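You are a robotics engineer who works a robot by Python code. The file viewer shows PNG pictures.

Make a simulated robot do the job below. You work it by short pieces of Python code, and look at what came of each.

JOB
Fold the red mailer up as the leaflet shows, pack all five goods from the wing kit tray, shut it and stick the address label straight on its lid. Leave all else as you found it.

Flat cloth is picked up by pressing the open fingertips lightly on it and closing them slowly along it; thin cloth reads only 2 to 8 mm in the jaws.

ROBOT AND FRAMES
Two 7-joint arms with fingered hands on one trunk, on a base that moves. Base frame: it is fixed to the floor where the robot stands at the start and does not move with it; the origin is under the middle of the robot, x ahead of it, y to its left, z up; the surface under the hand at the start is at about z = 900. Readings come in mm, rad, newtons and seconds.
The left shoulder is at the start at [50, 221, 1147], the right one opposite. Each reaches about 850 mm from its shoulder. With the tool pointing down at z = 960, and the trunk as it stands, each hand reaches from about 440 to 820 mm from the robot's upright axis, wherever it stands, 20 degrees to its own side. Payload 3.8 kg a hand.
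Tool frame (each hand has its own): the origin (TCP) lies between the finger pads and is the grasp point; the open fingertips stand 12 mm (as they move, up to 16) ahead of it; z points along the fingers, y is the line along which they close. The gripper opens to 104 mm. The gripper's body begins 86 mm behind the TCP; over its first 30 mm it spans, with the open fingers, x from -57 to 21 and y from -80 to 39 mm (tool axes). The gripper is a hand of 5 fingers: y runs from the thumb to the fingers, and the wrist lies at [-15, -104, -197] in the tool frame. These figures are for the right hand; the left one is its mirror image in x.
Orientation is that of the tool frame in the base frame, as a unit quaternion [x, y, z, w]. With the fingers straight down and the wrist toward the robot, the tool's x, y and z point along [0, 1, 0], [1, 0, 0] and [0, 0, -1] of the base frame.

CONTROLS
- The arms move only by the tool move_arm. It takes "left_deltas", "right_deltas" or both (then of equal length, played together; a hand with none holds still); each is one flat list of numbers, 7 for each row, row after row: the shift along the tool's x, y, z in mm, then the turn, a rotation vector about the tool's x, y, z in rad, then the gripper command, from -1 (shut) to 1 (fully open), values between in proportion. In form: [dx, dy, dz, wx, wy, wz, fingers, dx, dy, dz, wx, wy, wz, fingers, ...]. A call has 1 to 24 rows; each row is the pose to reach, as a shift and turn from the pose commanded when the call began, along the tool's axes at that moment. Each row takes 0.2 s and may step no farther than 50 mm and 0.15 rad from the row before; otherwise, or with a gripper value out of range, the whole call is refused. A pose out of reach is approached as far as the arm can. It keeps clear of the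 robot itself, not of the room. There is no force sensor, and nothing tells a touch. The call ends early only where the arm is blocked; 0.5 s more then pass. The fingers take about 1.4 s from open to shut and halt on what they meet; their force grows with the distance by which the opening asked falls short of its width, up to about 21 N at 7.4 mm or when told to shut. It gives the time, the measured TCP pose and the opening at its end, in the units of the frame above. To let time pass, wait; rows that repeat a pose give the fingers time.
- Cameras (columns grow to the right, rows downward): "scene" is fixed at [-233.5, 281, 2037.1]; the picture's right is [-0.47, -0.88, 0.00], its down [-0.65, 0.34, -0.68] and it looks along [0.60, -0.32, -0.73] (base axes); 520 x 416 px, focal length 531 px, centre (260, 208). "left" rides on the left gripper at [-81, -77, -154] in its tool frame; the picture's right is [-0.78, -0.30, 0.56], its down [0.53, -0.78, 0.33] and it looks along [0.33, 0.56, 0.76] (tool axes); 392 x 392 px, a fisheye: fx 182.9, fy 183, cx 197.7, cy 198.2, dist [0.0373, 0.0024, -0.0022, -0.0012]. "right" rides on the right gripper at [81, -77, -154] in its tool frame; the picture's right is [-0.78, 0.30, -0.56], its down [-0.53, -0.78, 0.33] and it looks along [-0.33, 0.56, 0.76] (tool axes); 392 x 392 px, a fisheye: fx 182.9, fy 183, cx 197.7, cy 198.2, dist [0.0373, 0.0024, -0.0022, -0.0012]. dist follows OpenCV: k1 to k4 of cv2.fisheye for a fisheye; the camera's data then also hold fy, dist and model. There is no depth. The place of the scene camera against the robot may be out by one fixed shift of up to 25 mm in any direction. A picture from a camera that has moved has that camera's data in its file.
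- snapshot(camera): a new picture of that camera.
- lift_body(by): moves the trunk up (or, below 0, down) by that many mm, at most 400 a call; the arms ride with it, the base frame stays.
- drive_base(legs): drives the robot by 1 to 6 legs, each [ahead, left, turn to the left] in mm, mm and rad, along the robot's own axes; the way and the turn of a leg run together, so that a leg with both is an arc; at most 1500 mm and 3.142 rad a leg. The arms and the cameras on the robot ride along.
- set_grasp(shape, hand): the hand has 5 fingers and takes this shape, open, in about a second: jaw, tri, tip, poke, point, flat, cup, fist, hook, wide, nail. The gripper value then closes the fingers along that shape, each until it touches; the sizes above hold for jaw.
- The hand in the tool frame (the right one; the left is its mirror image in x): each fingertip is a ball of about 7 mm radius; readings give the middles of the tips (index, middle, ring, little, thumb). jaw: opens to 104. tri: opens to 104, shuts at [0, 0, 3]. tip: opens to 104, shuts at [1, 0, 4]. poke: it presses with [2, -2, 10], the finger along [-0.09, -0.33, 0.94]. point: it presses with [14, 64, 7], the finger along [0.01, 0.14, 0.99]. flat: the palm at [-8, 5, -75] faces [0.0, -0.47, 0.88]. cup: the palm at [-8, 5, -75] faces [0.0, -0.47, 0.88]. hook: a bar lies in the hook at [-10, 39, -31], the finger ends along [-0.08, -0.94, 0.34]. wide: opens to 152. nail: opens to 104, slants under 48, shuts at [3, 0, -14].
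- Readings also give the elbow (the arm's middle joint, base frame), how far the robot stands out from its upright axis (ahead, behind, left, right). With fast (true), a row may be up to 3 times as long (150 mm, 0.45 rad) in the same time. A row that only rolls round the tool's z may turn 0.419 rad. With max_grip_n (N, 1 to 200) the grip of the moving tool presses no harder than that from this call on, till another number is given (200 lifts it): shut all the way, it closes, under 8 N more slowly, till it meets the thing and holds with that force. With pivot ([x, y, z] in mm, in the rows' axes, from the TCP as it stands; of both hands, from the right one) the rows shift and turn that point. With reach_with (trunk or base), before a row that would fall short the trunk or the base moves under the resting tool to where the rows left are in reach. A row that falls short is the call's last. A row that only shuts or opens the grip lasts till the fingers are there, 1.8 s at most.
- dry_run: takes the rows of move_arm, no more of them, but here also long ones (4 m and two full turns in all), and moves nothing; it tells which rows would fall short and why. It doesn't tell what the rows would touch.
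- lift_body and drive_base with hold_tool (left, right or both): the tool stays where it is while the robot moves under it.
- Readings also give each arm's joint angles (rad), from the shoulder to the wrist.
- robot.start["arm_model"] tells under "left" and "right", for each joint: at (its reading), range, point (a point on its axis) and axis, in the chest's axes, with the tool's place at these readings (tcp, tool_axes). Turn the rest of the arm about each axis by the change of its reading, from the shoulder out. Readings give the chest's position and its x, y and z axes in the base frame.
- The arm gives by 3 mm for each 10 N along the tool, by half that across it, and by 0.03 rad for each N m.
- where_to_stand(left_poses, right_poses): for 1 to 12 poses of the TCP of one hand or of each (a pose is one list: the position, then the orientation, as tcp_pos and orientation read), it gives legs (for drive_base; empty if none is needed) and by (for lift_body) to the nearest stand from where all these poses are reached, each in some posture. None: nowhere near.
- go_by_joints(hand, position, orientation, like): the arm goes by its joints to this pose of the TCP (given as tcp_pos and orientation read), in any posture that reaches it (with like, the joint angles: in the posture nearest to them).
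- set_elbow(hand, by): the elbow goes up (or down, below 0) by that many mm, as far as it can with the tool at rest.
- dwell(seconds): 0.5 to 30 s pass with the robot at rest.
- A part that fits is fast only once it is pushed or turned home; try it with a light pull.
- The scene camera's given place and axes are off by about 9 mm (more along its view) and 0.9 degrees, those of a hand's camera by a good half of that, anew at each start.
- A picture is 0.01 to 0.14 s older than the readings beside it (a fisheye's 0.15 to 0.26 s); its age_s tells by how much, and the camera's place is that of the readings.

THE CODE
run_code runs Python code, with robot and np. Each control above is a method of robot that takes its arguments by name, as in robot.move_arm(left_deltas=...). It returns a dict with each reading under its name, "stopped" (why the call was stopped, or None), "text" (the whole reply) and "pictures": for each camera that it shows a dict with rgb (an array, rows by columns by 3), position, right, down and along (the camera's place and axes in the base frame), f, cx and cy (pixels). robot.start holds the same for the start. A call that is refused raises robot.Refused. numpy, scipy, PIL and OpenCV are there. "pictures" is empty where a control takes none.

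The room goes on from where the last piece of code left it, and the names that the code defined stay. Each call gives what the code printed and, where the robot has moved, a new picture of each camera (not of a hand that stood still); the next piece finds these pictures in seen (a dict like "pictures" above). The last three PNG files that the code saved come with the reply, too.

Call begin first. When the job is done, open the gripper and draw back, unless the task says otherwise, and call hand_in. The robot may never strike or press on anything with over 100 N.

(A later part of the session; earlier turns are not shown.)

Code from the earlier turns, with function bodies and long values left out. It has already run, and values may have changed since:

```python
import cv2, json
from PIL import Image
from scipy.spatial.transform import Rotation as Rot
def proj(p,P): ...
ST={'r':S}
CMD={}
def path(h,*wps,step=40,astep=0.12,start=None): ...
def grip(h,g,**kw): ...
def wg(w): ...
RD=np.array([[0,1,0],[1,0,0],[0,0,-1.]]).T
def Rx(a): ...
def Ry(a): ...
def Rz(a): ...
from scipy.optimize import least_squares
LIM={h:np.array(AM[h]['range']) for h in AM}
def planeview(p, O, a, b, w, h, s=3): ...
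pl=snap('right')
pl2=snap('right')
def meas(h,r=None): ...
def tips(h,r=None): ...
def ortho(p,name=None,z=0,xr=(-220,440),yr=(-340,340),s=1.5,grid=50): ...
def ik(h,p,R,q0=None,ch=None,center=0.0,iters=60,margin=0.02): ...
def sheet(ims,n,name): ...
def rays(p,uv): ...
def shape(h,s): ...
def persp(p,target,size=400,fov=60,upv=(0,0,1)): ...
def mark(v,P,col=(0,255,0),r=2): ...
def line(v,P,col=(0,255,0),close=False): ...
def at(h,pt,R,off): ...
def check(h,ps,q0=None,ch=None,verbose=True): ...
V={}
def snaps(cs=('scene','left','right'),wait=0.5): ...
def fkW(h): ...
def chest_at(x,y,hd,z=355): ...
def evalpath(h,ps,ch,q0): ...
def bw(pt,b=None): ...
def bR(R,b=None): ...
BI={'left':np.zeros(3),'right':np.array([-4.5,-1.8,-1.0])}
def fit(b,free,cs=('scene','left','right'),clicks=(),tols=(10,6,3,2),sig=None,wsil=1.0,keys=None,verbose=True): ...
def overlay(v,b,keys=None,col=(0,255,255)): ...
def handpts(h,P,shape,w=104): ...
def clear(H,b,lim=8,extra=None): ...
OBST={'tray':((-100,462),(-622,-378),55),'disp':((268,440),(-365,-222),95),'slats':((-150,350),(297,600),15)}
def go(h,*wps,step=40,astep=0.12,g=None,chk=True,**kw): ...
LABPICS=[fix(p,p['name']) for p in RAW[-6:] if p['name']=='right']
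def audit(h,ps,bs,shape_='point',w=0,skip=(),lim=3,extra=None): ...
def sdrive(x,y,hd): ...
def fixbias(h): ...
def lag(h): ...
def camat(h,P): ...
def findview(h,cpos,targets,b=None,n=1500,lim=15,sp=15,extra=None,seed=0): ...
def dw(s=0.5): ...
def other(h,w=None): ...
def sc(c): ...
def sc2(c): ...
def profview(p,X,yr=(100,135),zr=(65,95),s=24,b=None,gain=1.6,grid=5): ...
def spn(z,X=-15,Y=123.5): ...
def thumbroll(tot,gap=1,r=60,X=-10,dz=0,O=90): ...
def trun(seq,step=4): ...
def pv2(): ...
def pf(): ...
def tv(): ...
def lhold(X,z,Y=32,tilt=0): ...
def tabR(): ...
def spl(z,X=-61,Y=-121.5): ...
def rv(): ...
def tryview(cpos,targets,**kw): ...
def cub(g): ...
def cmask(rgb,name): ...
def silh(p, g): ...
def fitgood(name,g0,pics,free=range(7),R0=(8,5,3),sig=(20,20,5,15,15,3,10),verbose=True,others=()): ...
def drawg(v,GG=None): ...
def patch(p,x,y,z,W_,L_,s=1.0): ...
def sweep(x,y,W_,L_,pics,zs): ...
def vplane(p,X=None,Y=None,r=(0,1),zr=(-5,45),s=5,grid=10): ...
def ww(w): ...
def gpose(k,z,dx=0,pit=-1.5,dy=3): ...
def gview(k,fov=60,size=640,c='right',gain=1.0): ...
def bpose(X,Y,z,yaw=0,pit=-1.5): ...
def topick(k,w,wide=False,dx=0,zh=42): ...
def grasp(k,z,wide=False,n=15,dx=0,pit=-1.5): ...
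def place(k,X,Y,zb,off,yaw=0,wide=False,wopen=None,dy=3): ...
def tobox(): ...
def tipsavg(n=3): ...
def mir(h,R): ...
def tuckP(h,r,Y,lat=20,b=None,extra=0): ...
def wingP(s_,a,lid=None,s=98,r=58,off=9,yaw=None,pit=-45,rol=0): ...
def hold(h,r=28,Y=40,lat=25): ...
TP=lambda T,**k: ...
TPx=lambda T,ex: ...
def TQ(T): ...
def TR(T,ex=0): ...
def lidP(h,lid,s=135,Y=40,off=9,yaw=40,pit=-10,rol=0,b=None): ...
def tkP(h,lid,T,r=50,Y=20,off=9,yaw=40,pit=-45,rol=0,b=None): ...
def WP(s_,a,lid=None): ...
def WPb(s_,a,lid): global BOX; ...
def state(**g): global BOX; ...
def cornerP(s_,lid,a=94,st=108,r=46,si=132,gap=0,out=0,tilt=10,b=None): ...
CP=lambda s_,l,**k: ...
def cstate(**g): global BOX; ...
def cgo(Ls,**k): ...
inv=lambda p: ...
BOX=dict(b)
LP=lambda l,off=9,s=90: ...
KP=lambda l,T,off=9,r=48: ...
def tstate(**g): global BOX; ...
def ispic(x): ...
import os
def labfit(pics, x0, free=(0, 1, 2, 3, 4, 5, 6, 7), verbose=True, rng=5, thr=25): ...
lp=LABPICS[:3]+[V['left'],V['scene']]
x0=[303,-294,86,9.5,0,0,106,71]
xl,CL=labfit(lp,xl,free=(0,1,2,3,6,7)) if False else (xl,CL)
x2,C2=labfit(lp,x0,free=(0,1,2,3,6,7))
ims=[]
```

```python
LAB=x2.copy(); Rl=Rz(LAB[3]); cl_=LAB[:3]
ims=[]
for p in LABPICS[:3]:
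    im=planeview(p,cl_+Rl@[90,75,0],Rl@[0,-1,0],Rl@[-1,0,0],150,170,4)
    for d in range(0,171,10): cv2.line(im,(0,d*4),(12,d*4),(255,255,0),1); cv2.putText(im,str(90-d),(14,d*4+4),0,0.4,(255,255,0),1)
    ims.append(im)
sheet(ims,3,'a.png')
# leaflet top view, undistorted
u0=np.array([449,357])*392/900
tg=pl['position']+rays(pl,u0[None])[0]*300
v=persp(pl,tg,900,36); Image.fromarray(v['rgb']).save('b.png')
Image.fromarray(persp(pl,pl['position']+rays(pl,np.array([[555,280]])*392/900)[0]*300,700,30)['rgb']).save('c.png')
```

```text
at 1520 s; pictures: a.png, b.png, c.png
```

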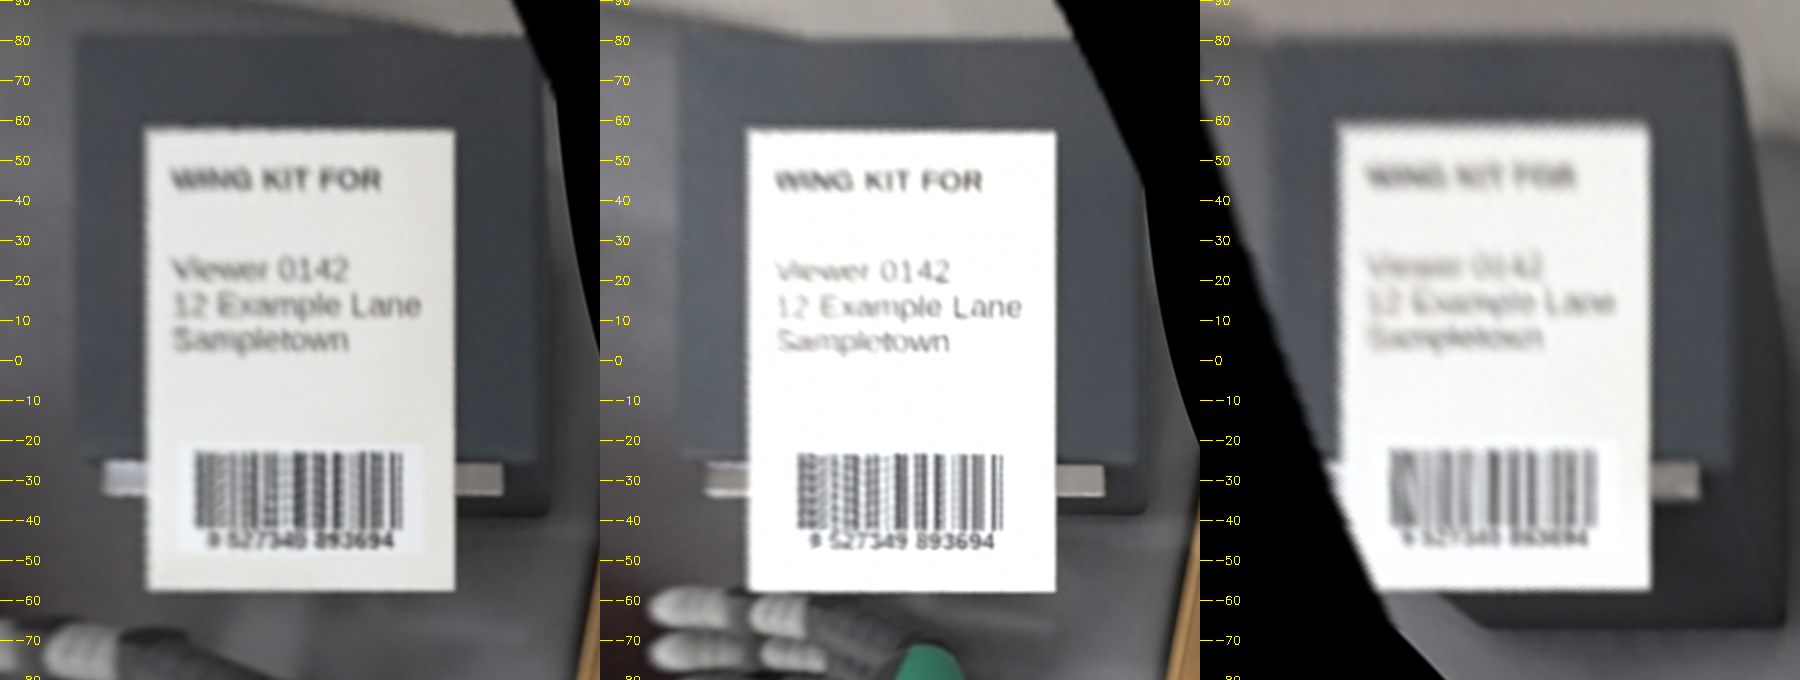

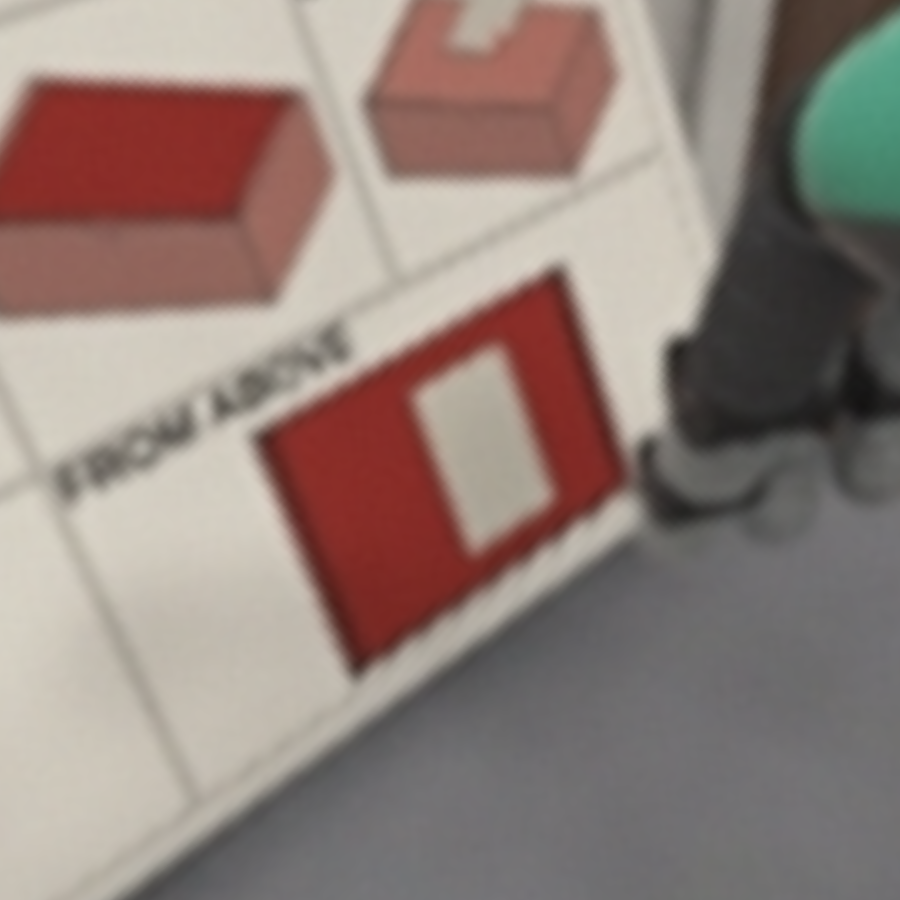

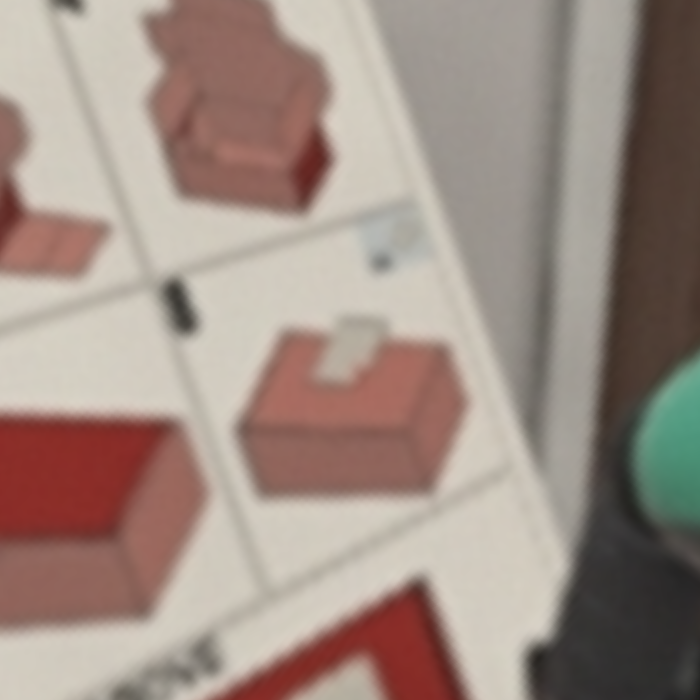

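```python
H=cv2.getPerspectiveTransform(np.float32([[252,437],[563,263],[630,480],[355,680]]),np.float32([[83.5,126.5],[83.5,-126.5],[-83.5,-126.5],[-83.5,126.5]]))
q=cv2.perspectiveTransform(np.float32([[[412,393],[502,343],[555,497],[474,557]]]),H)[0]; print(np.round(q,1),q.mean(0))
KB=['base','F','B','OL','OR','SL','SR']
BOX=fit(dict(BOX,lid=92,T=89,B=90,F=87.5),['x','y','yaw'],keys=KB)
ex=bR(np.eye(3)); ims=[]
for c in ('scene','left','right'):
    im=planeview(V[c],bw((100,140,82)),ex@[0,-1,0],ex@[-1,0,0],280,200,2.3)
    for X in (57,-57,81.5,-81.5): cv2.line(im,(0,int((100-X)*2.3)),(644,int((100-X)*2.3)),(255,255,0),1)
    for Y in (126.5,-126.5,0): cv2.line(im,(int((140-Y)*2.3),0),(int((140-Y)*2.3),460),(255,255,0),1)
    ims.append(im)
sheet(ims,3,'a.png')
RH=Ry(-90)@RD
def pinchR(hd,p,yaw=0): return Rz(hd)@Ry(p)@Rz(yaw)@RH
PIN=np.array([-2,0,3.8])
def pinchP(pt,hd,p,yaw=0,h='right'):
    R=pinchR(hd,p,yaw); return (np.array(pt,float)-R@PIN-BI[h],R)
BI['right']=np.zeros(3); BI['left']=np.zeros(3)
gp=cl_+Rl@[-57.6+12,0,0]
for p in (20,25,30):
    for yaw in (0,20):
        P=pinchP(gp,10,p,yaw); H_=handpts('right',P,'tri',24); print(p,yaw,{k:round(float((v[:,2]-v[:,3]).min())) for k,v in H_.items()})
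qR=np.array(ST['r']['right_joint angles'])
for bx,by,hd in [(-575,-90,7),(-520,-150,7),(-480,-200,7),(-520,-250,7),(-460,-300,10),(-520,-330,10)]:
    ch=chest_at(bx,by,hd,310)
    print(bx,by,hd,[round(float(evalpath('right',[pinchP(gp+Rl@[dx,0,dz],10,27,yaw) for dx,dz in ((-60,80),(-40,0),(0,0),(0,40),(-30,100))],ch,q0)),2) for yaw in (0,20) for q0 in (qR,np.array([0.6,0.5,-0.8,1.2,-0.5,-1,1.2]))])
```

```text
[[ 57.9  18.9]
 [ 56.3 -57.7]
 [-59.5 -58.9]
 [-61.4  17.7]] [ -1.67 -20.01]
{'x': -25.7, 'y': -18.7, 'yaw': 7.1} {'scene': (224, 1431), 'left': (229, 303), 'right': (259, 377)}
20 0 {'index': 88, 'middle': 88, 'curl': 83, 'thumb': 52, 'palm': 50, 'wrist': -2, 'cam': 31}
20 20 {'index': 89, 'middle': 86, 'curl': 79, 'thumb': 52, 'palm': 43, 'wrist': -8, 'cam': 38}
25 0 {'index': 87, 'middle': 87, 'curl': 86, 'thumb': 52, 'palm': 63, 'wrist': 18, 'cam': 48}
25 20 {'index': 88, 'middle': 86, 'curl': 81, 'thumb': 53, 'palm': 54, 'wrist': 11, 'cam': 56}
30 0 {'index': 87, 'middle': 86, 'curl': 89, 'thumb': 53, 'palm': 75, 'wrist': 37, 'cam': 64}
30 20 {'index': 88, 'middle': 85, 'curl': 83, 'thumb': 54, 'palm': 66, 'wrist': 29, 'cam': 75}
-575 -90 7 [0.48, 0.48, -0.38, -0.39]
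-520 -150 7 [0.41, 0.4, 0.79, 0.76]
-480 -200 7 [0.75, 0.72, 0.79, 0.72]
-520 -250 7 [0.6, 0.61, 0.62, 0.53]
-460 -300 10 [0.73, 0.73, 0.55, 0.52]
-520 -330 10 [0.59, 0.58, 0.41, 0.34]
at 1520 s; pictures: a.png
```

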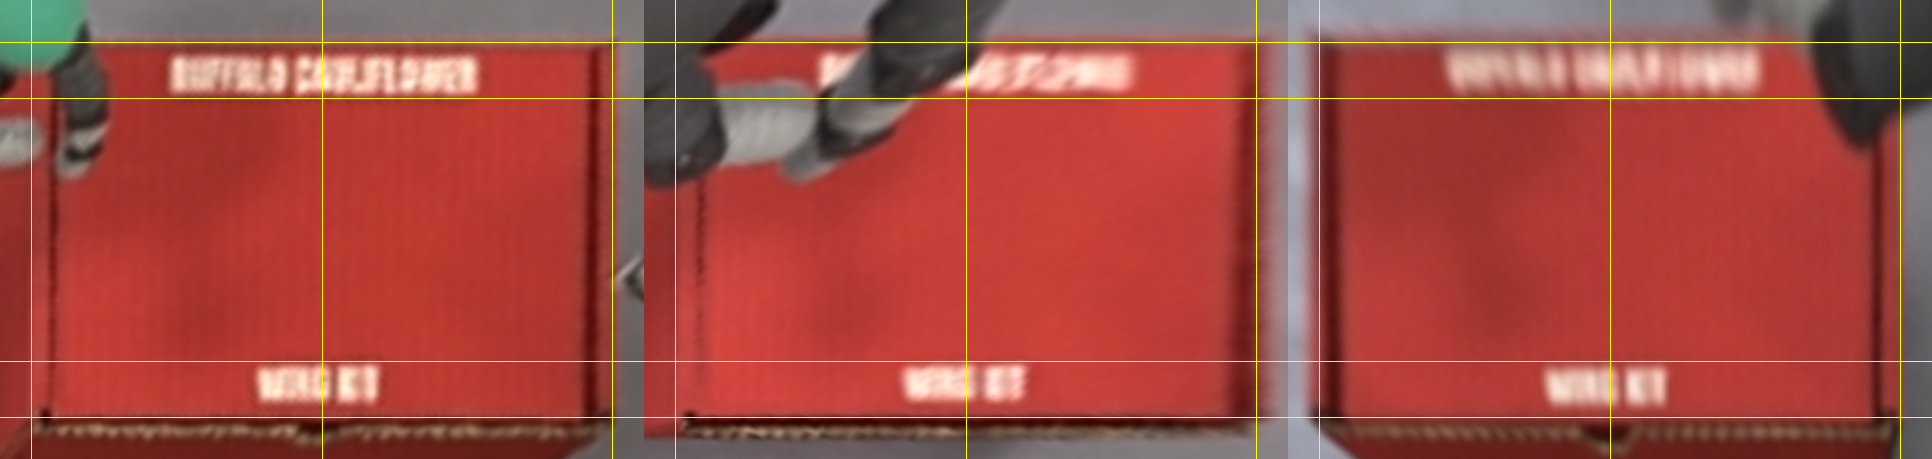

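```python
print(np.round(LIM['right'],2).tolist())
RU=Rx(180)@RH
def pinchU(pt,hd,p,yaw=0):
    R=Rz(hd)@Ry(p)@Rz(yaw)@RU; return (np.array(pt,float)-R@PIN-BI['right'],R)
Q0=[np.array([0.8,0.6,-0.8,1.4,a,b_,c]) for a,b_,c in ((2.5,-0.5,1.5),(-2.5,0.5,-0.5),(2.5,0.5,1.5),(-2.5,-0.5,1.5),(0.5,0.5,-2),(-0.5,0.5,-2),(0,-0.5,-2),(2.5,-0.5,2.5))]
def best(ps,ch):
    out=[]
    for q0 in Q0:
        m=evalpath('right',ps,ch,q0); q,_,_=ik('right',*ps[0],q0,ch,center=0.3,iters=40); out.append((round(float(m),2),np.round(q,1).tolist()))
    return sorted(out,reverse=True)[:2]
for bx,by,hd in [(-520,-150,7),(-480,-200,7),(-460,-100,7)]:
    ch=chest_at(bx,by,hd,310)
    for yaw in (0,20): print('pick',bx,by,yaw,best([pinchU(gp+Rl@[dx,0,dz],10,3,yaw) for dx,dz in ((-60,80),(-40,0),(0,0),(0,40),(-30,100))],ch))
for d,y in [(560,0),(620,0),(680,0),(620,100),(680,100)]:
    c=bw((-d,y,0)); ch=chest_at(c[0],c[1],7,310)
    for yaw in (0,20,35):
        print('lay',d,y,yaw,best([pinchU(bw((-45+dx,-20,108+dz)),7,18,yaw) for dx,dz in ((0,80),(0,0),(-40,0))],ch)[0],'down',round(float(evalpath('right',[pinchP(bw((-45+dx,-20,108+dz)),7,18,yaw) for dx,dz in ((0,80),(0,0),(-40,0))],ch,qR)),2))
```

```text
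[[-1.15, 2.97], [-0.4, 2.57], [-2.57, 2.57], [0.03, 2.51], [-2.86, 2.86], [-2.01, 2.01], [-3.0, 3.0]]
pick -520 -150 0 [(0.64, [1.6, 0.9, -1.6, 1.6, 0.9, -0.8, -2.2]), (0.63, [1.6, 0.9, -1.5, 1.6, 0.9, -0.9, -2.3])]
pick -520 -150 20 [(0.96, [1.6, 1.0, -1.6, 1.5, -1.7, 0.6, 0.1]), (0.94, [1.2, 0.9, -1.0, 1.5, -1.9, 0.9, 0.1])]
pick -480 -200 0 [(0.78, [1.6, 0.9, -1.6, 1.7, 0.8, -1.0, -2.1]), (0.78, [1.5, 0.9, -1.4, 1.7, 0.7, -1.0, -2.1])]
pick -480 -200 20 [(0.83, [1.6, 1.0, -1.6, 1.7, -1.9, 0.7, 0.5]), (0.72, [1.1, 0.9, -1.0, 1.7, -2.1, 0.9, 0.3])]
pick -460 -100 0 [(0.66, [1.6, 1.2, -1.5, 1.9, 0.9, -0.9, -2.2]), (0.66, [1.4, 1.2, -1.4, 1.9, 0.9, -0.9, -2.3])]
pick -460 -100 20 [(0.79, [1.6, 1.2, -1.6, 1.7, -1.7, 0.6, 0.1]), (0.79, [1.6, 1.2, -1.6, 1.7, -1.7, 0.6, 0.1])]
lay 560 0 0 (0.43, [1.9, 0.5, -1.7, 1.9, 1.2, -1.4, -1.6]) down 0.42
lay 560 0 20 (0.32, [1.8, 0.7, -1.6, 2.1, 1.2, -1.2, -2.0]) down 0.37
lay 560 0 35 (0.33, [1.8, 0.8, -1.6, 2.0, 1.4, -1.0, -2.4]) down 0.42
lay 620 0 0 (0.64, [1.9, 0.4, -1.7, 1.7, -2.0, 1.4, 1.4]) down 0.62
lay 620 0 20 (0.54, [1.8, 0.6, -1.6, 1.8, 1.2, -1.1, -2.1]) down 0.57
lay 620 0 35 (0.56, [1.8, 0.7, -1.6, 1.8, -1.7, 0.9, 0.6]) down 0.51
lay 680 0 0 (0.72, [1.9, 0.3, -1.7, 1.4, -1.9, 1.3, 1.2]) down 0.7
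lay 680 0 20 (0.78, [1.8, 0.5, -1.6, 1.5, -1.8, 1.1, 0.8]) down 0.62
lay 680 0 35 (0.81, [1.5, 0.6, -1.2, 1.5, -1.8, 1.1, 0.4]) down 0.52
lay 620 100 0 (0.47, [1.8, 0.7, -1.6, 1.9, 1.1, -1.4, -1.9]) down 0.47
lay 620 100 20 (0.43, [1.8, 0.9, -1.6, 1.9, 1.3, -1.1, -2.4]) down 0.34
lay 620 100 35 (0.51, [1.8, 1.0, -1.6, 1.8, -1.5, 0.9, 0.3]) down 0.61
lay 680 100 0 (0.71, [1.8, 0.6, -1.6, 1.6, 1.1, -1.3, -2.1]) down 0.7
lay 680 100 20 (0.68, [1.8, 0.8, -1.6, 1.6, -1.7, 1.0, 0.6]) down 0.41
lay 680 100 35 (0.77, [1.8, 0.8, -1.6, 1.6, -1.4, 0.9, 0.2]) down 0.82
at 1520 s; pictures: none, as the robot has not moved
```

```python
go('left',(CMD['left'][0]+[-20,40,60],CMD['left'][1]),step=30)
go('right',(CMD['right'][0]+[30,-40,70],CMD['right'][1]),step=30)
sdrive(-505,-170,7)
shape('right','tri')
PA=pinchU(gp+Rl@[-110,0,110],10,10,0)
R0=CMD['right'][1]
W=[(np.array([60,-330,260.]),Rz(10)@Ry(35)@Rx(90)@RH),PA]
for sgn in (90,-90):
    W[0]=(np.array([60,-330,260.]),Rz(10)@Ry(35)@Rx(sgn)@RH)
    tr=path('right',*W,step=20); print(sgn,len(tr)); ok,q=check('right',tr)
    try: audit('right',tr,[BOX]*len(tr),'tri',104,extra=other('right'))
    except Exception as e: print(e)
```

```text
left p [-90.5, 227.0, 230.3] err [-0.0, 2.1, -0.6] rerr [0.002, 0.0, 0.002] w 0.0 q [1.42, 0.88, -0.84, 1.36, 1.83, -1.69, -0.87] el [-397.0, 372.0, 278.0]
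right p [-96.5, -193.9, 260.9] err [0.6, -1.8, 0.5] rerr [0.006, 0.003, -0.0] w 96.1 q [1.45, 1.02, -0.88, 2.19, 1.24, -1.47, 0.23] el [-318.0, -520.0, 286.0]
base [-508.3 -175.3    7.5]
90 35
  check right True margin,joint,row (0.0, 6, 19) q end [0.72, -0.09, 0.09, 1.84, -0.05, -1.72, 3.0]
  audit right {}
-90 23
  check right True margin,joint,row (0.32, 4, 0) q end [1.37, 0.98, -1.17, 1.84, 0.93, -1.23, -2.32]
  audit right {}
at 1525 s; pictures: scene, right, left
```

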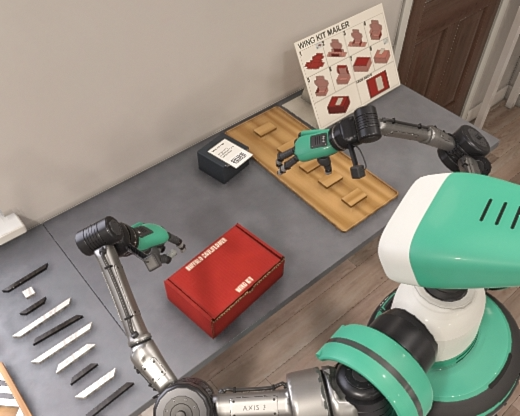

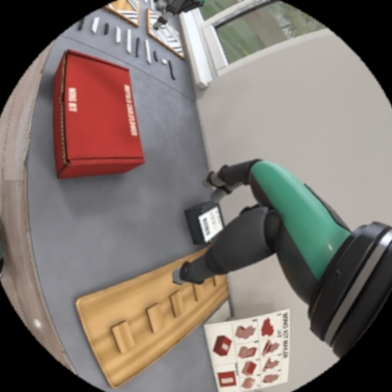

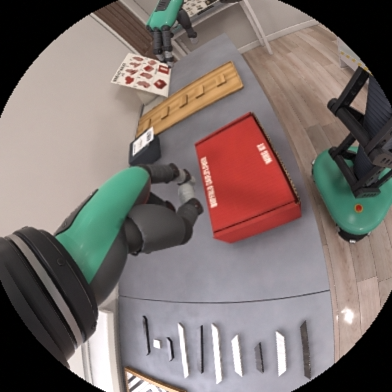

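```python
OBST['label']=((243,371),(-346,-249),78); OBST['disp']=((272,400),(-362,-225),77)
W[0]=(np.array([60,-330,260.]),Rz(10)@Ry(35)@Rx(-90)@RH)
go('right',*W,step=30,g=wg(26))
go('right',pinchU(gp+Rl@[-50,0,0],10,3,0),step=20); fixbias('right'); fixbias('right')
tg=list(C2)+[gp,gp+[0,0,50],gp+Rl@[-50,0,0]]
for cp in ((200,-70,130),(170,-50,160),(150,-20,190)):
    try:
        PV=findview('left',cp,tg,extra=other('left'),lim=20); print(cp,np.round(PV[0]),np.round(camat('left',PV)['position'])); break
    except Exception as e: print(cp,e)
Wl=[(np.array([PV[0][0]-60,PV[0][1]+60,240.]),PV[1]),PV]
tr=path('left',*Wl,step=20); ok,_=check('left',tr); audit('left',tr,[BOX]*len(tr),'point',0,extra=other('left'),lim=10); assert ok
go('left',*Wl,step=30); dw(); snaps()
x3,C3=labfit([V['left'],V['right'],V['scene']],LAB,free=(0,1,2,3))
print(np.round((tips('right')-cl_)@Rl,1))
ims=[]
for c,f in (('scene',12),('left',50),('right',70)):
    v=persp(V[c],gp,640,f); line(v,C2,(255,0,0),True); mark(v,tips('right')); ims.append(v['rgb'])
sheet(ims,3,'a.png')
```

```text
right p [148.0, -328.0, 187.3] err [-2.0, -0.6, -0.4] rerr [0.0, 0.005, 0.001] w 24.6 q [1.36, 0.98, -1.15, 1.85, 0.93, -1.24, -2.33] el [-234.0, -589.0, 261.0]
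right p [209.2, -318.8, 74.8] err [0.1, -1.8, -2.4] rerr [-0.001, 0.002, 0.002] w 24.6 q [1.19, 0.84, -1.26, 1.58, 0.62, -0.88, -2.24] el [-226.0, -560.0, 214.0]
  bias right [ 0.03 -1.14 -1.64]
  bias right [-0.54 -1.5  -1.01]
(200, -70, 130) no view 205
(170, -50, 160) no view 281
(150, -20, 190) no view 347
Traceback (most recent call last):
  File "code250", line 10, in <module>
    Wl=[(np.array([PV[0][0]-60,PV[0][1]+60,240.]),PV[1]),PV]
                   ^^
NameError: name 'PV' is not defined
at 1536 s; pictures: scene, right
```

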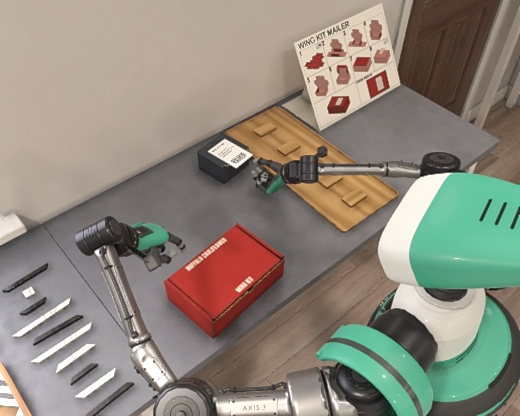

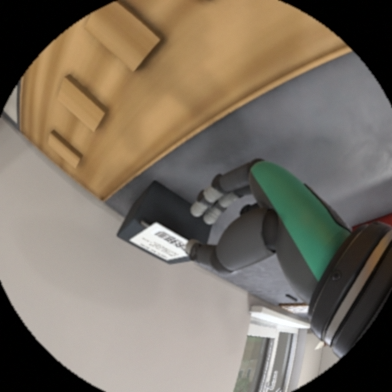

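```python
snaps()
x3,C3=labfit([V['right'],V['scene']]+LABPICS[:3],LAB,free=(0,1,2,3,6,7))
x4,C4=labfit([V['right']],x3,free=(0,1,2,3))
print(np.round((tips('right')-cl_)@Rl,1))
def labview(C=None,tg=None,fs=(12,30,70),name='a.png'):
    ims=[]
    for c,f in zip(('scene','left','right'),fs):
        v=persp(V[c],gp if tg is None else tg,640,f)
        if C is not None: line(v,C,(255,0,0),True)
        mark(v,tips('right')[[0,1,4]]); ims.append(v['rgb'])
    sheet(ims,3,name)
labview(C2)
```

```text
[306.6, -297.6, 76.9, 10.0, 0.0, 0.0, 115.5, 77.2] n [52, 64, 63, 64, 58] rms 0.44
[302.6, -298.2, 78.1, 9.8, 0.0, 0.0, 115.5, 77.2] n [52] rms 0.12
[[ -97.   -12.8  -20.9]
 [ -97.2    5.   -21.4]
 [-154.8   21.4    9.4]
 [-161.    33.2   10.3]
 [ -96.    -3.9   19.8]]
at 1537 s; pictures: scene, a.png
```

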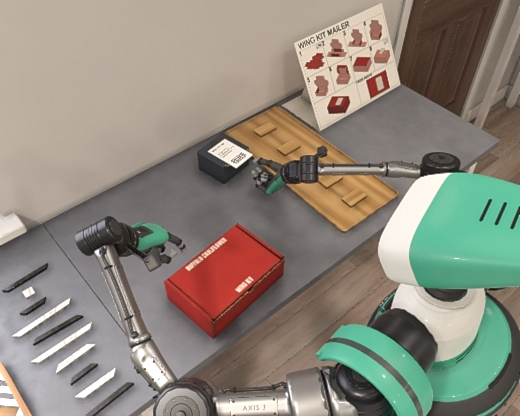

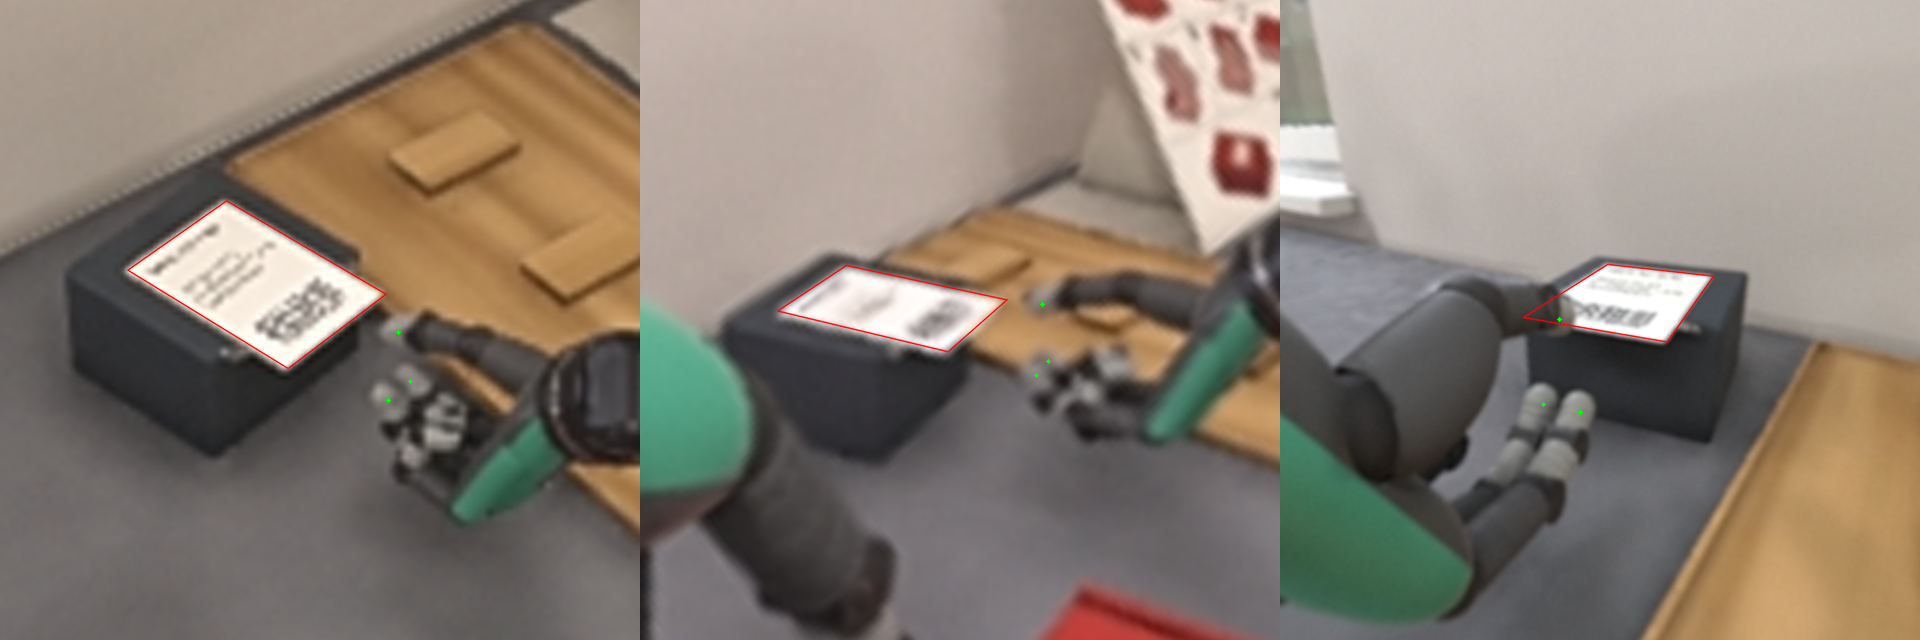

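```python
OB0=dict(OBST); OBST.pop('label'); OBST['disp']=((292,400),(-362,-225),70)
gp=cl_+Rl@[-46.5,0,0.7]
go('right',pinchU(gp+Rl@[-20,0,0],10,3,0),step=10); fixbias('right')
go('right',pinchU(gp,10,3,0),step=6); dw(); snaps()
print(np.round((tips('right')-cl_)@Rl,1))
x4,C4=labfit([V['right'],V['scene']],x3,free=(0,1,2,3))
labview(C2,fs=(10,24,55))
```

```text
right p [238.6, -311.4, 78.8] err [0.4, -1.0, -0.2] rerr [-0.001, 0.002, 0.002] w 24.6 q [1.23, 0.75, -1.26, 1.43, 0.67, -0.85, -2.31] el [-210.0, -538.0, 219.0]
  bias right [-0.13 -1.23 -0.49]
right p [256.0, -308.7, 77.5] err [-1.5, -1.5, -0.9] rerr [-0.001, 0.002, 0.002] w 24.6 q [1.25, 0.7, -1.26, 1.32, 0.7, -0.82, -2.37] el [-203.0, -521.0, 213.0]
[[ -49.1  -11.   -19.1]
 [ -49.3    6.8  -19.6]
 [-106.8   23.2   11.2]
 [-113.1   35.1   12.1]
 [ -48.    -2.1   21.6]]
[306.4, -296.3, 76.6, 9.6, 0.0, 0.0, 115.5, 77.2] n [48, 57] rms 0.40
at 1540 s; pictures: scene, right, a.png
```

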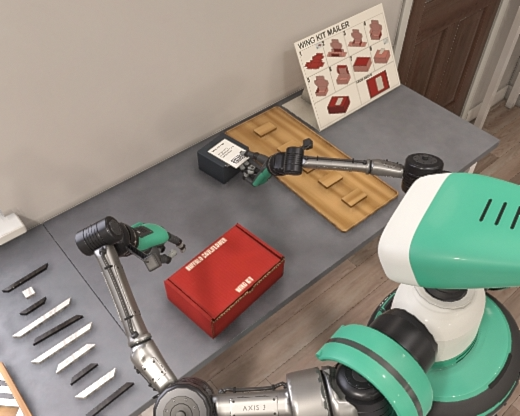

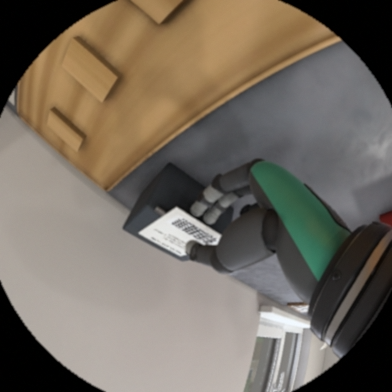

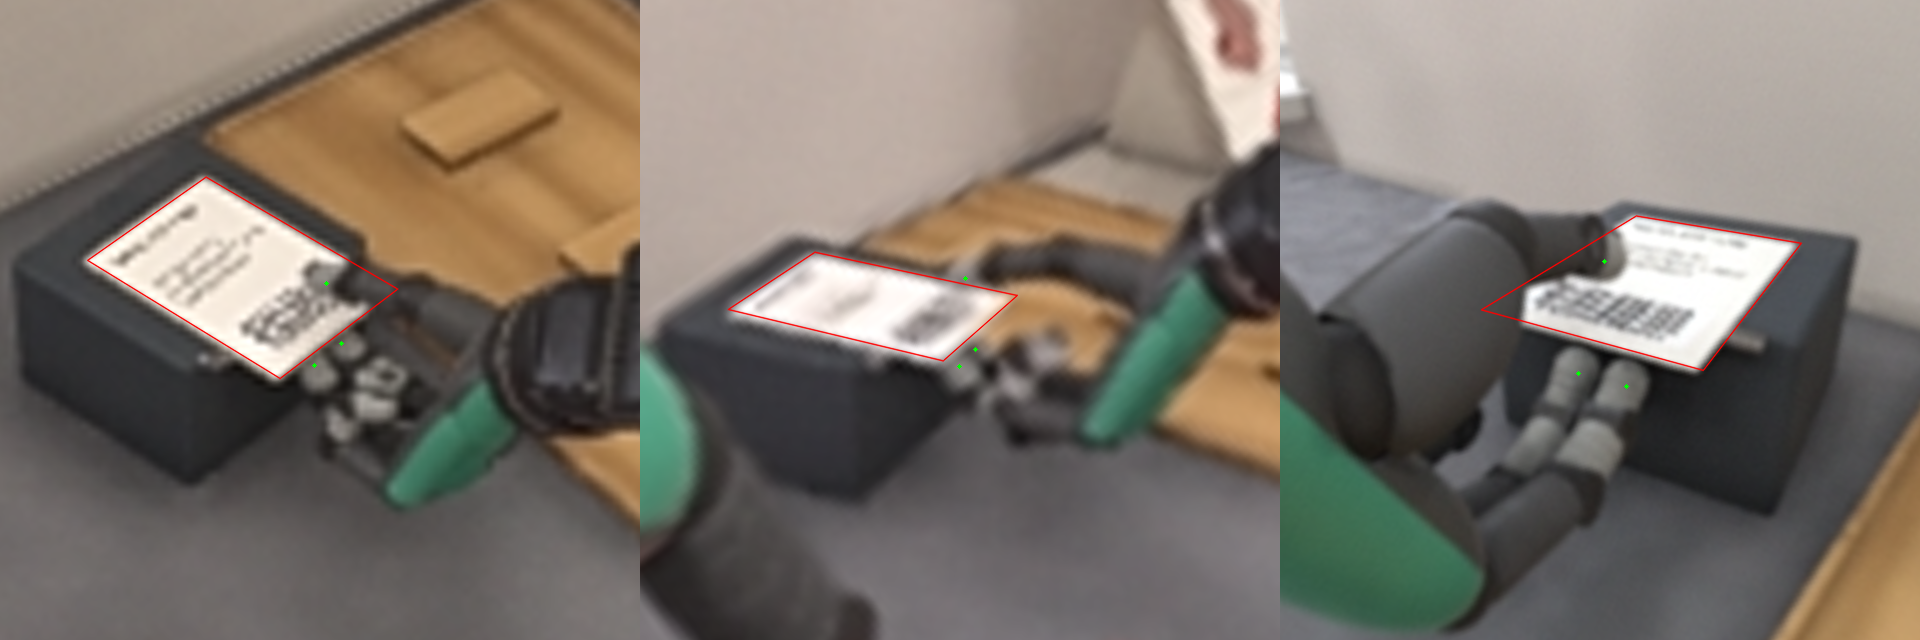

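```python
gp=cl_+Rl@[-43.8,0.5,0.5]
go('right',pinchU(gp,10,3,0),step=6); dw()
grip('right',wg(12),verbose=False); dw(); print(np.round((tips('right')[[0,1,4]]-cl_)@Rl,1))
grip('right',wg(5),verbose=False,max_grip_n=7); dw(); print(np.round((tips('right')[[0,1,4]]-cl_)@Rl,1))
grip('right',-1,verbose=False); dw(); dw(); print(np.round((tips('right')[[0,1,4]]-cl_)@Rl,1),ST['r']['right_width'],lag('right')-BI['right'])
snaps(); x4,C4=labfit([V['right'],V['scene']],x3,free=(0,1,2,3,4,5))
labview(C2,fs=(10,24,55))
```

```text
right p [260.2, -307.0, 78.9] err [0.1, -0.7, 0.7] rerr [-0.001, 0.002, 0.002] w 24.6 q [1.25, 0.68, -1.26, 1.31, 0.7, -0.82, -2.37] el [-200.0, -517.0, 217.0]
[[-43.8 -10.1 -11.7]
 [-44.3   7.2 -12.7]
 [-43.1  -1.3  16.2]]
[[-44.2 -10.6  -8.6]
 [-43.9   6.9  -8.5]
 [-43.9  -1.3  11.4]]
[[-42.6  -9.3  -3.2]
 [-43.8   8.1  -4.1]
 [-44.2  -0.6   7.8]] 0.1 [0.12 0.05 1.05]
[307.7, -295.8, 80.0, 11.0, -1.9, -2.5, 115.5, 77.2] n [47, 58] rms 0.28
at 1547 s; pictures: scene, right, a.png
```

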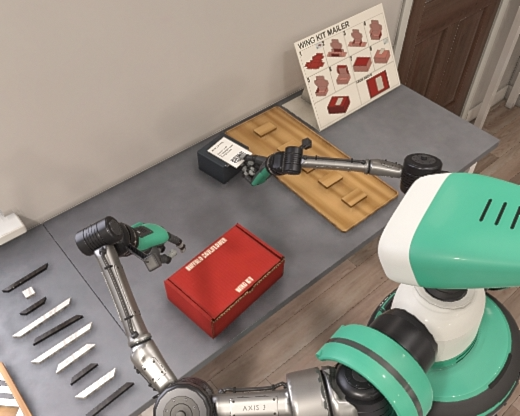

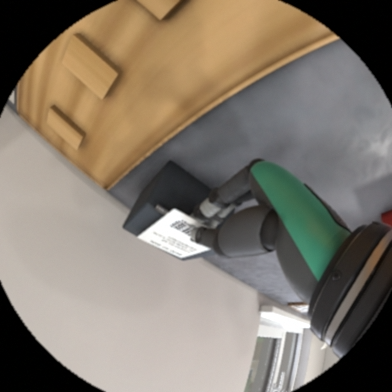

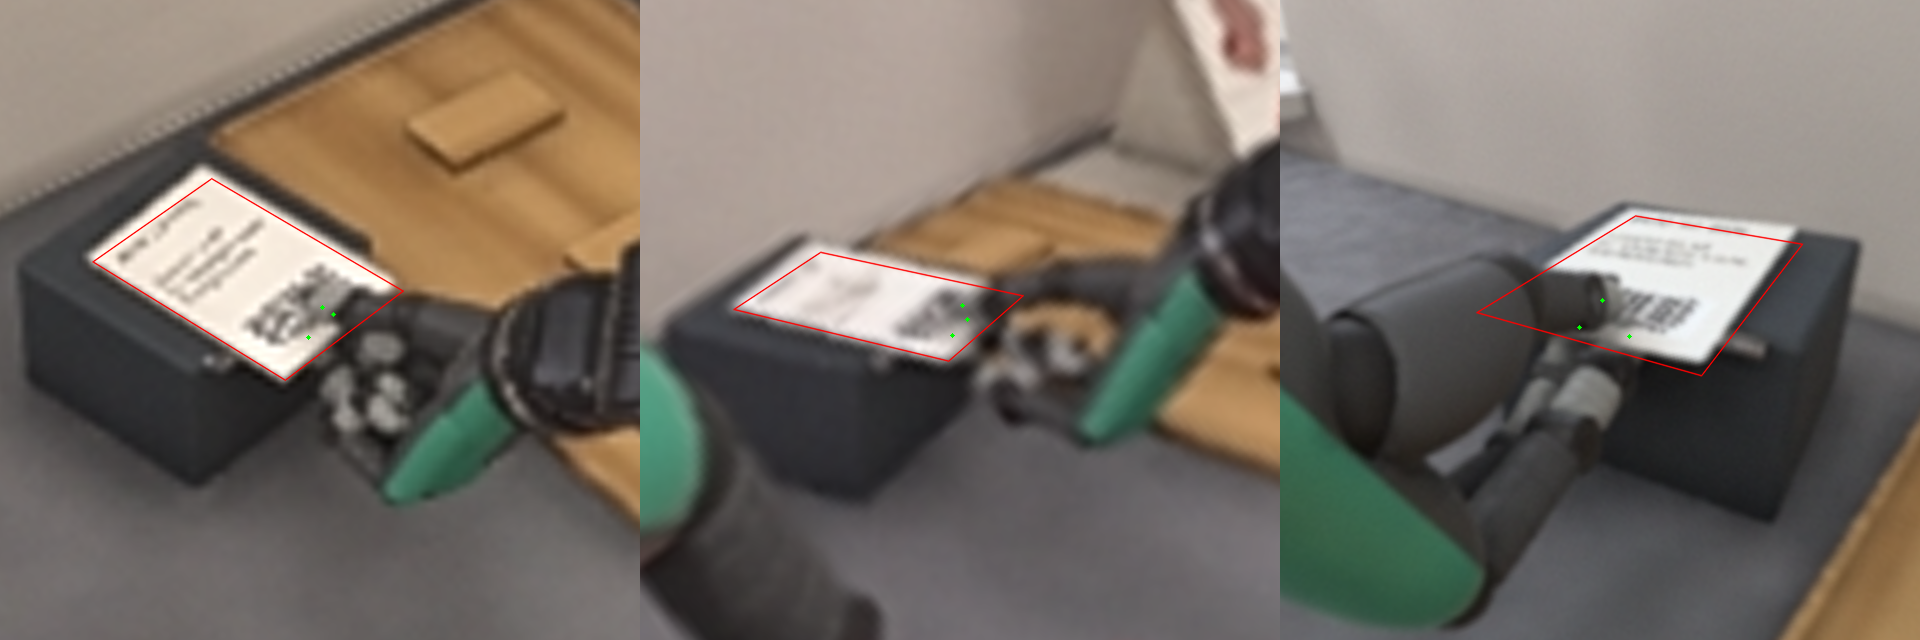

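```python
go('right',pinchU(gp+Rl@[0,0,10],10,3,0),step=3); go('right',pinchU(gp+Rl@[-10,0,45],10,3,0),step=7); dw(); snaps()
def Tlab(x): return Rz(x[3])@Ry(x[4])@Rx(x[5]),np.array(x[:3])
def xof(R,t):
    y,p,r=Rot.from_matrix(R).as_euler('ZYX',degrees=True); return np.r_[t,y,p,r,115.5,77.2]
xg=x4.copy(); xg[:3]+=Rl@[-10,0,45]
x5,C5=labfit([V['right'],V['scene'],V['left']],xg,free=(0,1,2,3,4,5))
p,R=meas('right'); Rq,tq=Tlab(x5); REL=(R.T@Rq,R.T@(tq-p)); print(np.round(REL[0],3),np.round(REL[1],1))
print(np.round((tips('right')[[0,1,4]]-tq)@Rq,1))
labview(C5,x5[:3],fs=(10,24,55))
```

```text
right p [258.5, -307.1, 87.5] err [-1.6, -0.8, -0.7] rerr [-0.001, 0.002, 0.002] w 0.1 q [1.26, 0.69, -1.26, 1.32, 0.71, -0.83, -2.38] el [-197.0, -516.0, 220.0]
right p [248.3, -308.6, 121.7] err [-2.0, -0.6, -1.5] rerr [-0.001, 0.002, 0.002] w 0.1 q [1.3, 0.74, -1.24, 1.41, 0.74, -0.91, -2.38] el [-198.0, -530.0, 232.0]
[296.3, -295.7, 125.0, 11.4, -2.1, -2.8, 115.5, 77.2] n [47, 57, 51] rms 0.25
[[-0.02 -1.   -0.05]
 [-0.09  0.05 -0.99]
 [ 1.   -0.02 -0.09]] [-4.3 -5.9 49.2]
[[-45.1 -10.8  -7.1]
 [-45.9   6.7  -7.1]
 [-46.2  -2.6   4.3]]
at 1551 s; pictures: scene, right, a.png
```

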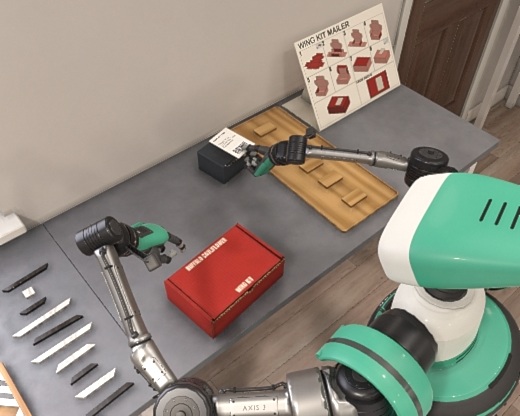

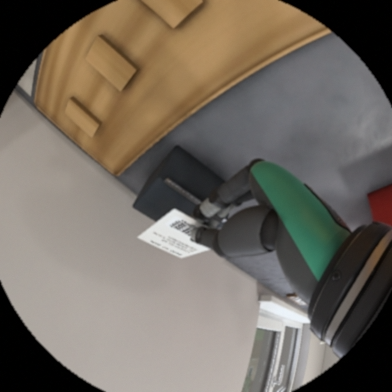

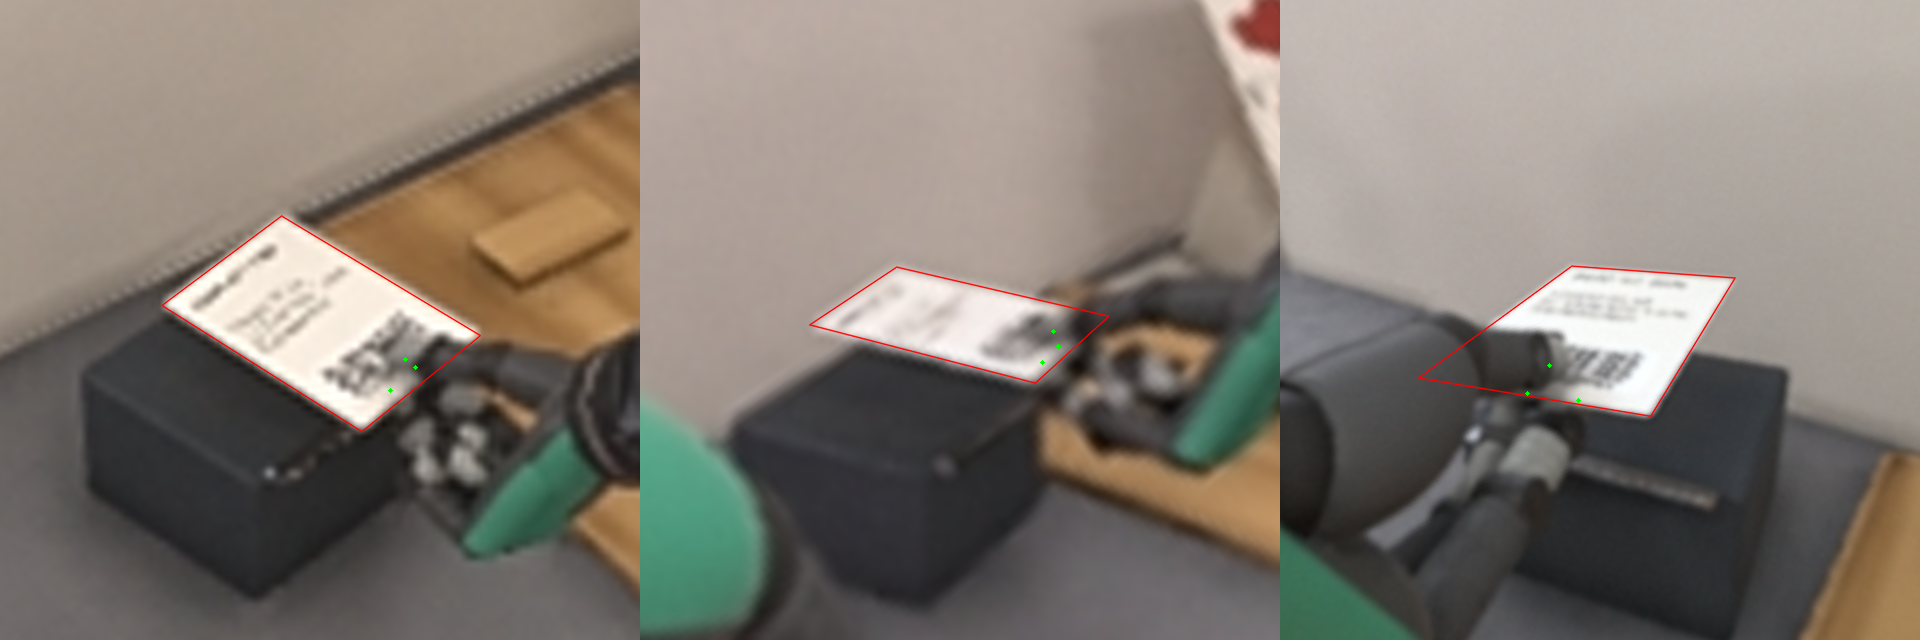

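```python
OBST.update(disp=OB0['disp'])
zl=lambda X: 84.5-0.035*(81.5-X)
def layP(tilt,up=0,X=57.3,Y=-20,dyaw=0,roll=0,b=None):
    b=b or BOX; Rq=Rz(b['yaw']+dyaw)@Ry(tilt)@Rx(roll); far=bw((X,Y,zl(X)+0.4+up),b); tq=far-Rq@[57.7,0,0]
    R=Rq@REL[0].T; return (tq-R@REL[1]-BI['right'],R)
def pinP(z,X=50,Y=-20,yaw=62,pit=-15,rol=0): return at('left',bw((X,Y,z))-BI['left'],bR(mir('left',Rz(yaw)@Ry(pit)@Rx(rol)@RD)),'point')
for t in (13,15,17,19):
    print(t,clear(handpts('right',layP(t),'tri',0),BOX,14),clear(handpts('right',layP(t),'tri',12),BOX,14))
qR=np.array(ST['r']['right_joint angles']); qL=np.array(ST['r']['left_joint angles'])
for d,y in ((560,0),(590,0),(620,0),(590,-50)):
    c=bw((-d,y,0)); ch=chest_at(c[0],c[1],7,310)
    P=layP(17); back=(P[0]+ex@[-45,0,0],P[1])
    print(d,y,round(float(evalpath('right',[layP(17,60),P,back],ch,qR)),2),[round(float(evalpath('left',[pinP(130,yaw=yw,pit=pt),pinP(90,yaw=yw,pit=pt),pinP(88,-50,yaw=yw,pit=pt)],ch,qL)),2) for yw,pt in ((80,0),(70,-10),(60,-15),(50,-15))])
print(clear(handpts('left',pinP(93),'point',0),BOX,25,handpts('right',layP(17),'tri',0)))
```

```text
13 {'index-F': 5.2, 'index-lid': 12.0, 'index-T': 12.3, 'middle-F': -1.7, 'middle-lid': 6.4, 'middle-T': 6.4, 'curl-F': 2.6, 'curl-lid': 9.2, 'curl-T': 9.2} {'index-F': 2.1, 'index-lid': 6.3, 'index-T': 9.3, 'middle-F': -3.2, 'middle-lid': 3.1, 'middle-T': 3.6, 'curl-F': 2.6, 'curl-lid': 9.2, 'curl-T': 9.2}
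15 {'index-F': 10.2, 'middle-F': 3.1, 'middle-lid': 10.8, 'middle-T': 10.8, 'curl-F': 7.3, 'curl-lid': 13.9, 'curl-T': 13.9} {'index-F': 7.1, 'index-lid': 10.0, 'index-T': 13.9, 'middle-F': 0.8, 'middle-lid': 7.8, 'middle-T': 8.2, 'curl-F': 7.3, 'curl-lid': 13.9, 'curl-T': 13.9}
17 {'middle-F': 8.0, 'curl-F': 12.2} {'index-F': 12.0, 'index-lid': 13.7, 'middle-F': 5.5, 'middle-lid': 12.4, 'middle-T': 12.9, 'curl-F': 12.2}
19 {'middle-F': 13.0} {'middle-F': 10.3}
560 0 0.46 [0.62, 0.8, 0.63, 0.51]
590 0 0.56 [0.29, 0.73, 0.77, 0.63]
620 0 0.6 [-0.31, 0.56, 0.75, 0.76]
590 -50 0.58 [0.42, 0.75, 0.76, 0.61]
{'index-B': 24.4, 'index-lid': 2.3, 'curl-lid': 20.5, 'thumb-lid': 12.8}
at 1551 s; pictures: none, as the robot has not moved
```

```python
go('right',pinchU(np.array([170,-300,190.]),9,12,0),step=20)
c=bw((-590,-20,0)); sdrive(c[0],c[1],7)
BI['right']=np.zeros(3)
Wr=[(layP(17,85)[0]+ex@[30,-90,0],layP(17)[1]),layP(17,70),layP(17,30)]
tr=path('right',*Wr,step=15); ok,_=check('right',tr); audit('right',tr,[BOX]*len(tr),'tri',0,extra=other('right'),lim=10); assert ok
go('right',*Wr,step=20)
BI['left']=np.zeros(3)
Wl=[pinP(175,40,90,70,-10)]
tr=path('left',*Wl,step=15); ok,_=check('left',tr); audit('left',tr,[BOX]*len(tr),'point',0,extra=other('left'),lim=10); assert ok
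go('left',*Wl,step=25)
for i in range(2): fixbias('right'); fixbias('left')
def labnow(free=(0,1,2,3,4,5),cs=('right','left','scene')):
    p,R=meas('right'); x,C=labfit([V[c] for c in cs],xof(R@REL[0],p+R@REL[1]),free=free,rng=4)
    print('label corners in box frame',np.round((C-[BOX['x'],BOX['y'],0])@ex,1).tolist(),'dyaw %.1f'%(x[3]-BOX['yaw'])); return x,C
snaps(); BOX=fit(BOX,['x','y','yaw'],keys=KB); ex=bR(np.eye(3))
x6,C6=labnow()
ims=[]
for c,f in zip(('scene','left','right'),(15,70,80)):
    v=persp(V[c],bw((0,0,90)),640,f); overlay(v,BOX,KB); line(v,C6,(0,0,255),True); line(v,[bw((X,Y,zl(X))) for X,Y in ((57.3,18),(57.3,-58),(-57.3,-58),(-57.3,18))],(255,255,0),True); ims.append(v['rgb'])
sheet(ims,3,'a.png')
```

```text
right p [165.8, -301.9, 191.2] err [-1.0, -0.6, -0.1] rerr [-0.0, -0.0, -0.001] w 0.1 q [1.41, 0.86, -1.17, 1.74, 0.93, -1.3, -2.33] el [-212.0, -562.0, 263.0]
base [-606.8 -108.8    6.8]
  check right True margin,joint,row (0.3, 6, 16) q end [1.44, 0.37, -1.31, 1.8, 0.88, -1.65, -1.8]
  audit right {}
right p [-69.2, -47.9, 142.6] err [-0.9, -0.6, -1.3] rerr [-0.005, -0.005, -0.004] w 0.1 q [1.42, 0.37, -1.3, 1.8, 0.87, -1.66, -1.8] el [-265.0, -370.0, 245.0]
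  check left True margin,joint,row (0.35, 6, 0) q end [1.36, 0.64, -0.88, 1.1, 1.74, -1.36, -0.88]
  audit left {}
left p [-10.1, 136.5, 166.3] err [2.9, -0.6, 2.2] rerr [0.002, 0.001, -0.004] w 0.0 q [1.36, 0.62, -0.86, 1.08, 1.72, -1.38, -0.88] el [-373.0, 295.0, 249.0]
  bias right [-0.58 -0.49 -0.77]
  bias left [ 2.62 -0.08  2.04]
  bias right [-0.54 -0.62 -1.14]
  bias left [ 2.62 -0.08  2.11]
{'x': -27.9, 'y': -18.9, 'yaw': 7.6} {'scene': (195, 1316), 'left': (223, 332), 'right': (304, 470)}
[-21.6, -41.1, 130.3, 5.1, 16.8, -2.2, 115.5, 77.2] n [48, 53, 58] rms 0.37
label corners in box frame [[-50.7, 18.1, 145.6], [59.8, 13.2, 112.2], [57.2, -63.9, 115.0], [-53.3, -59.0, 148.4]] dyaw -2.5
at 1563 s; pictures: scene, right, left, a.png
```

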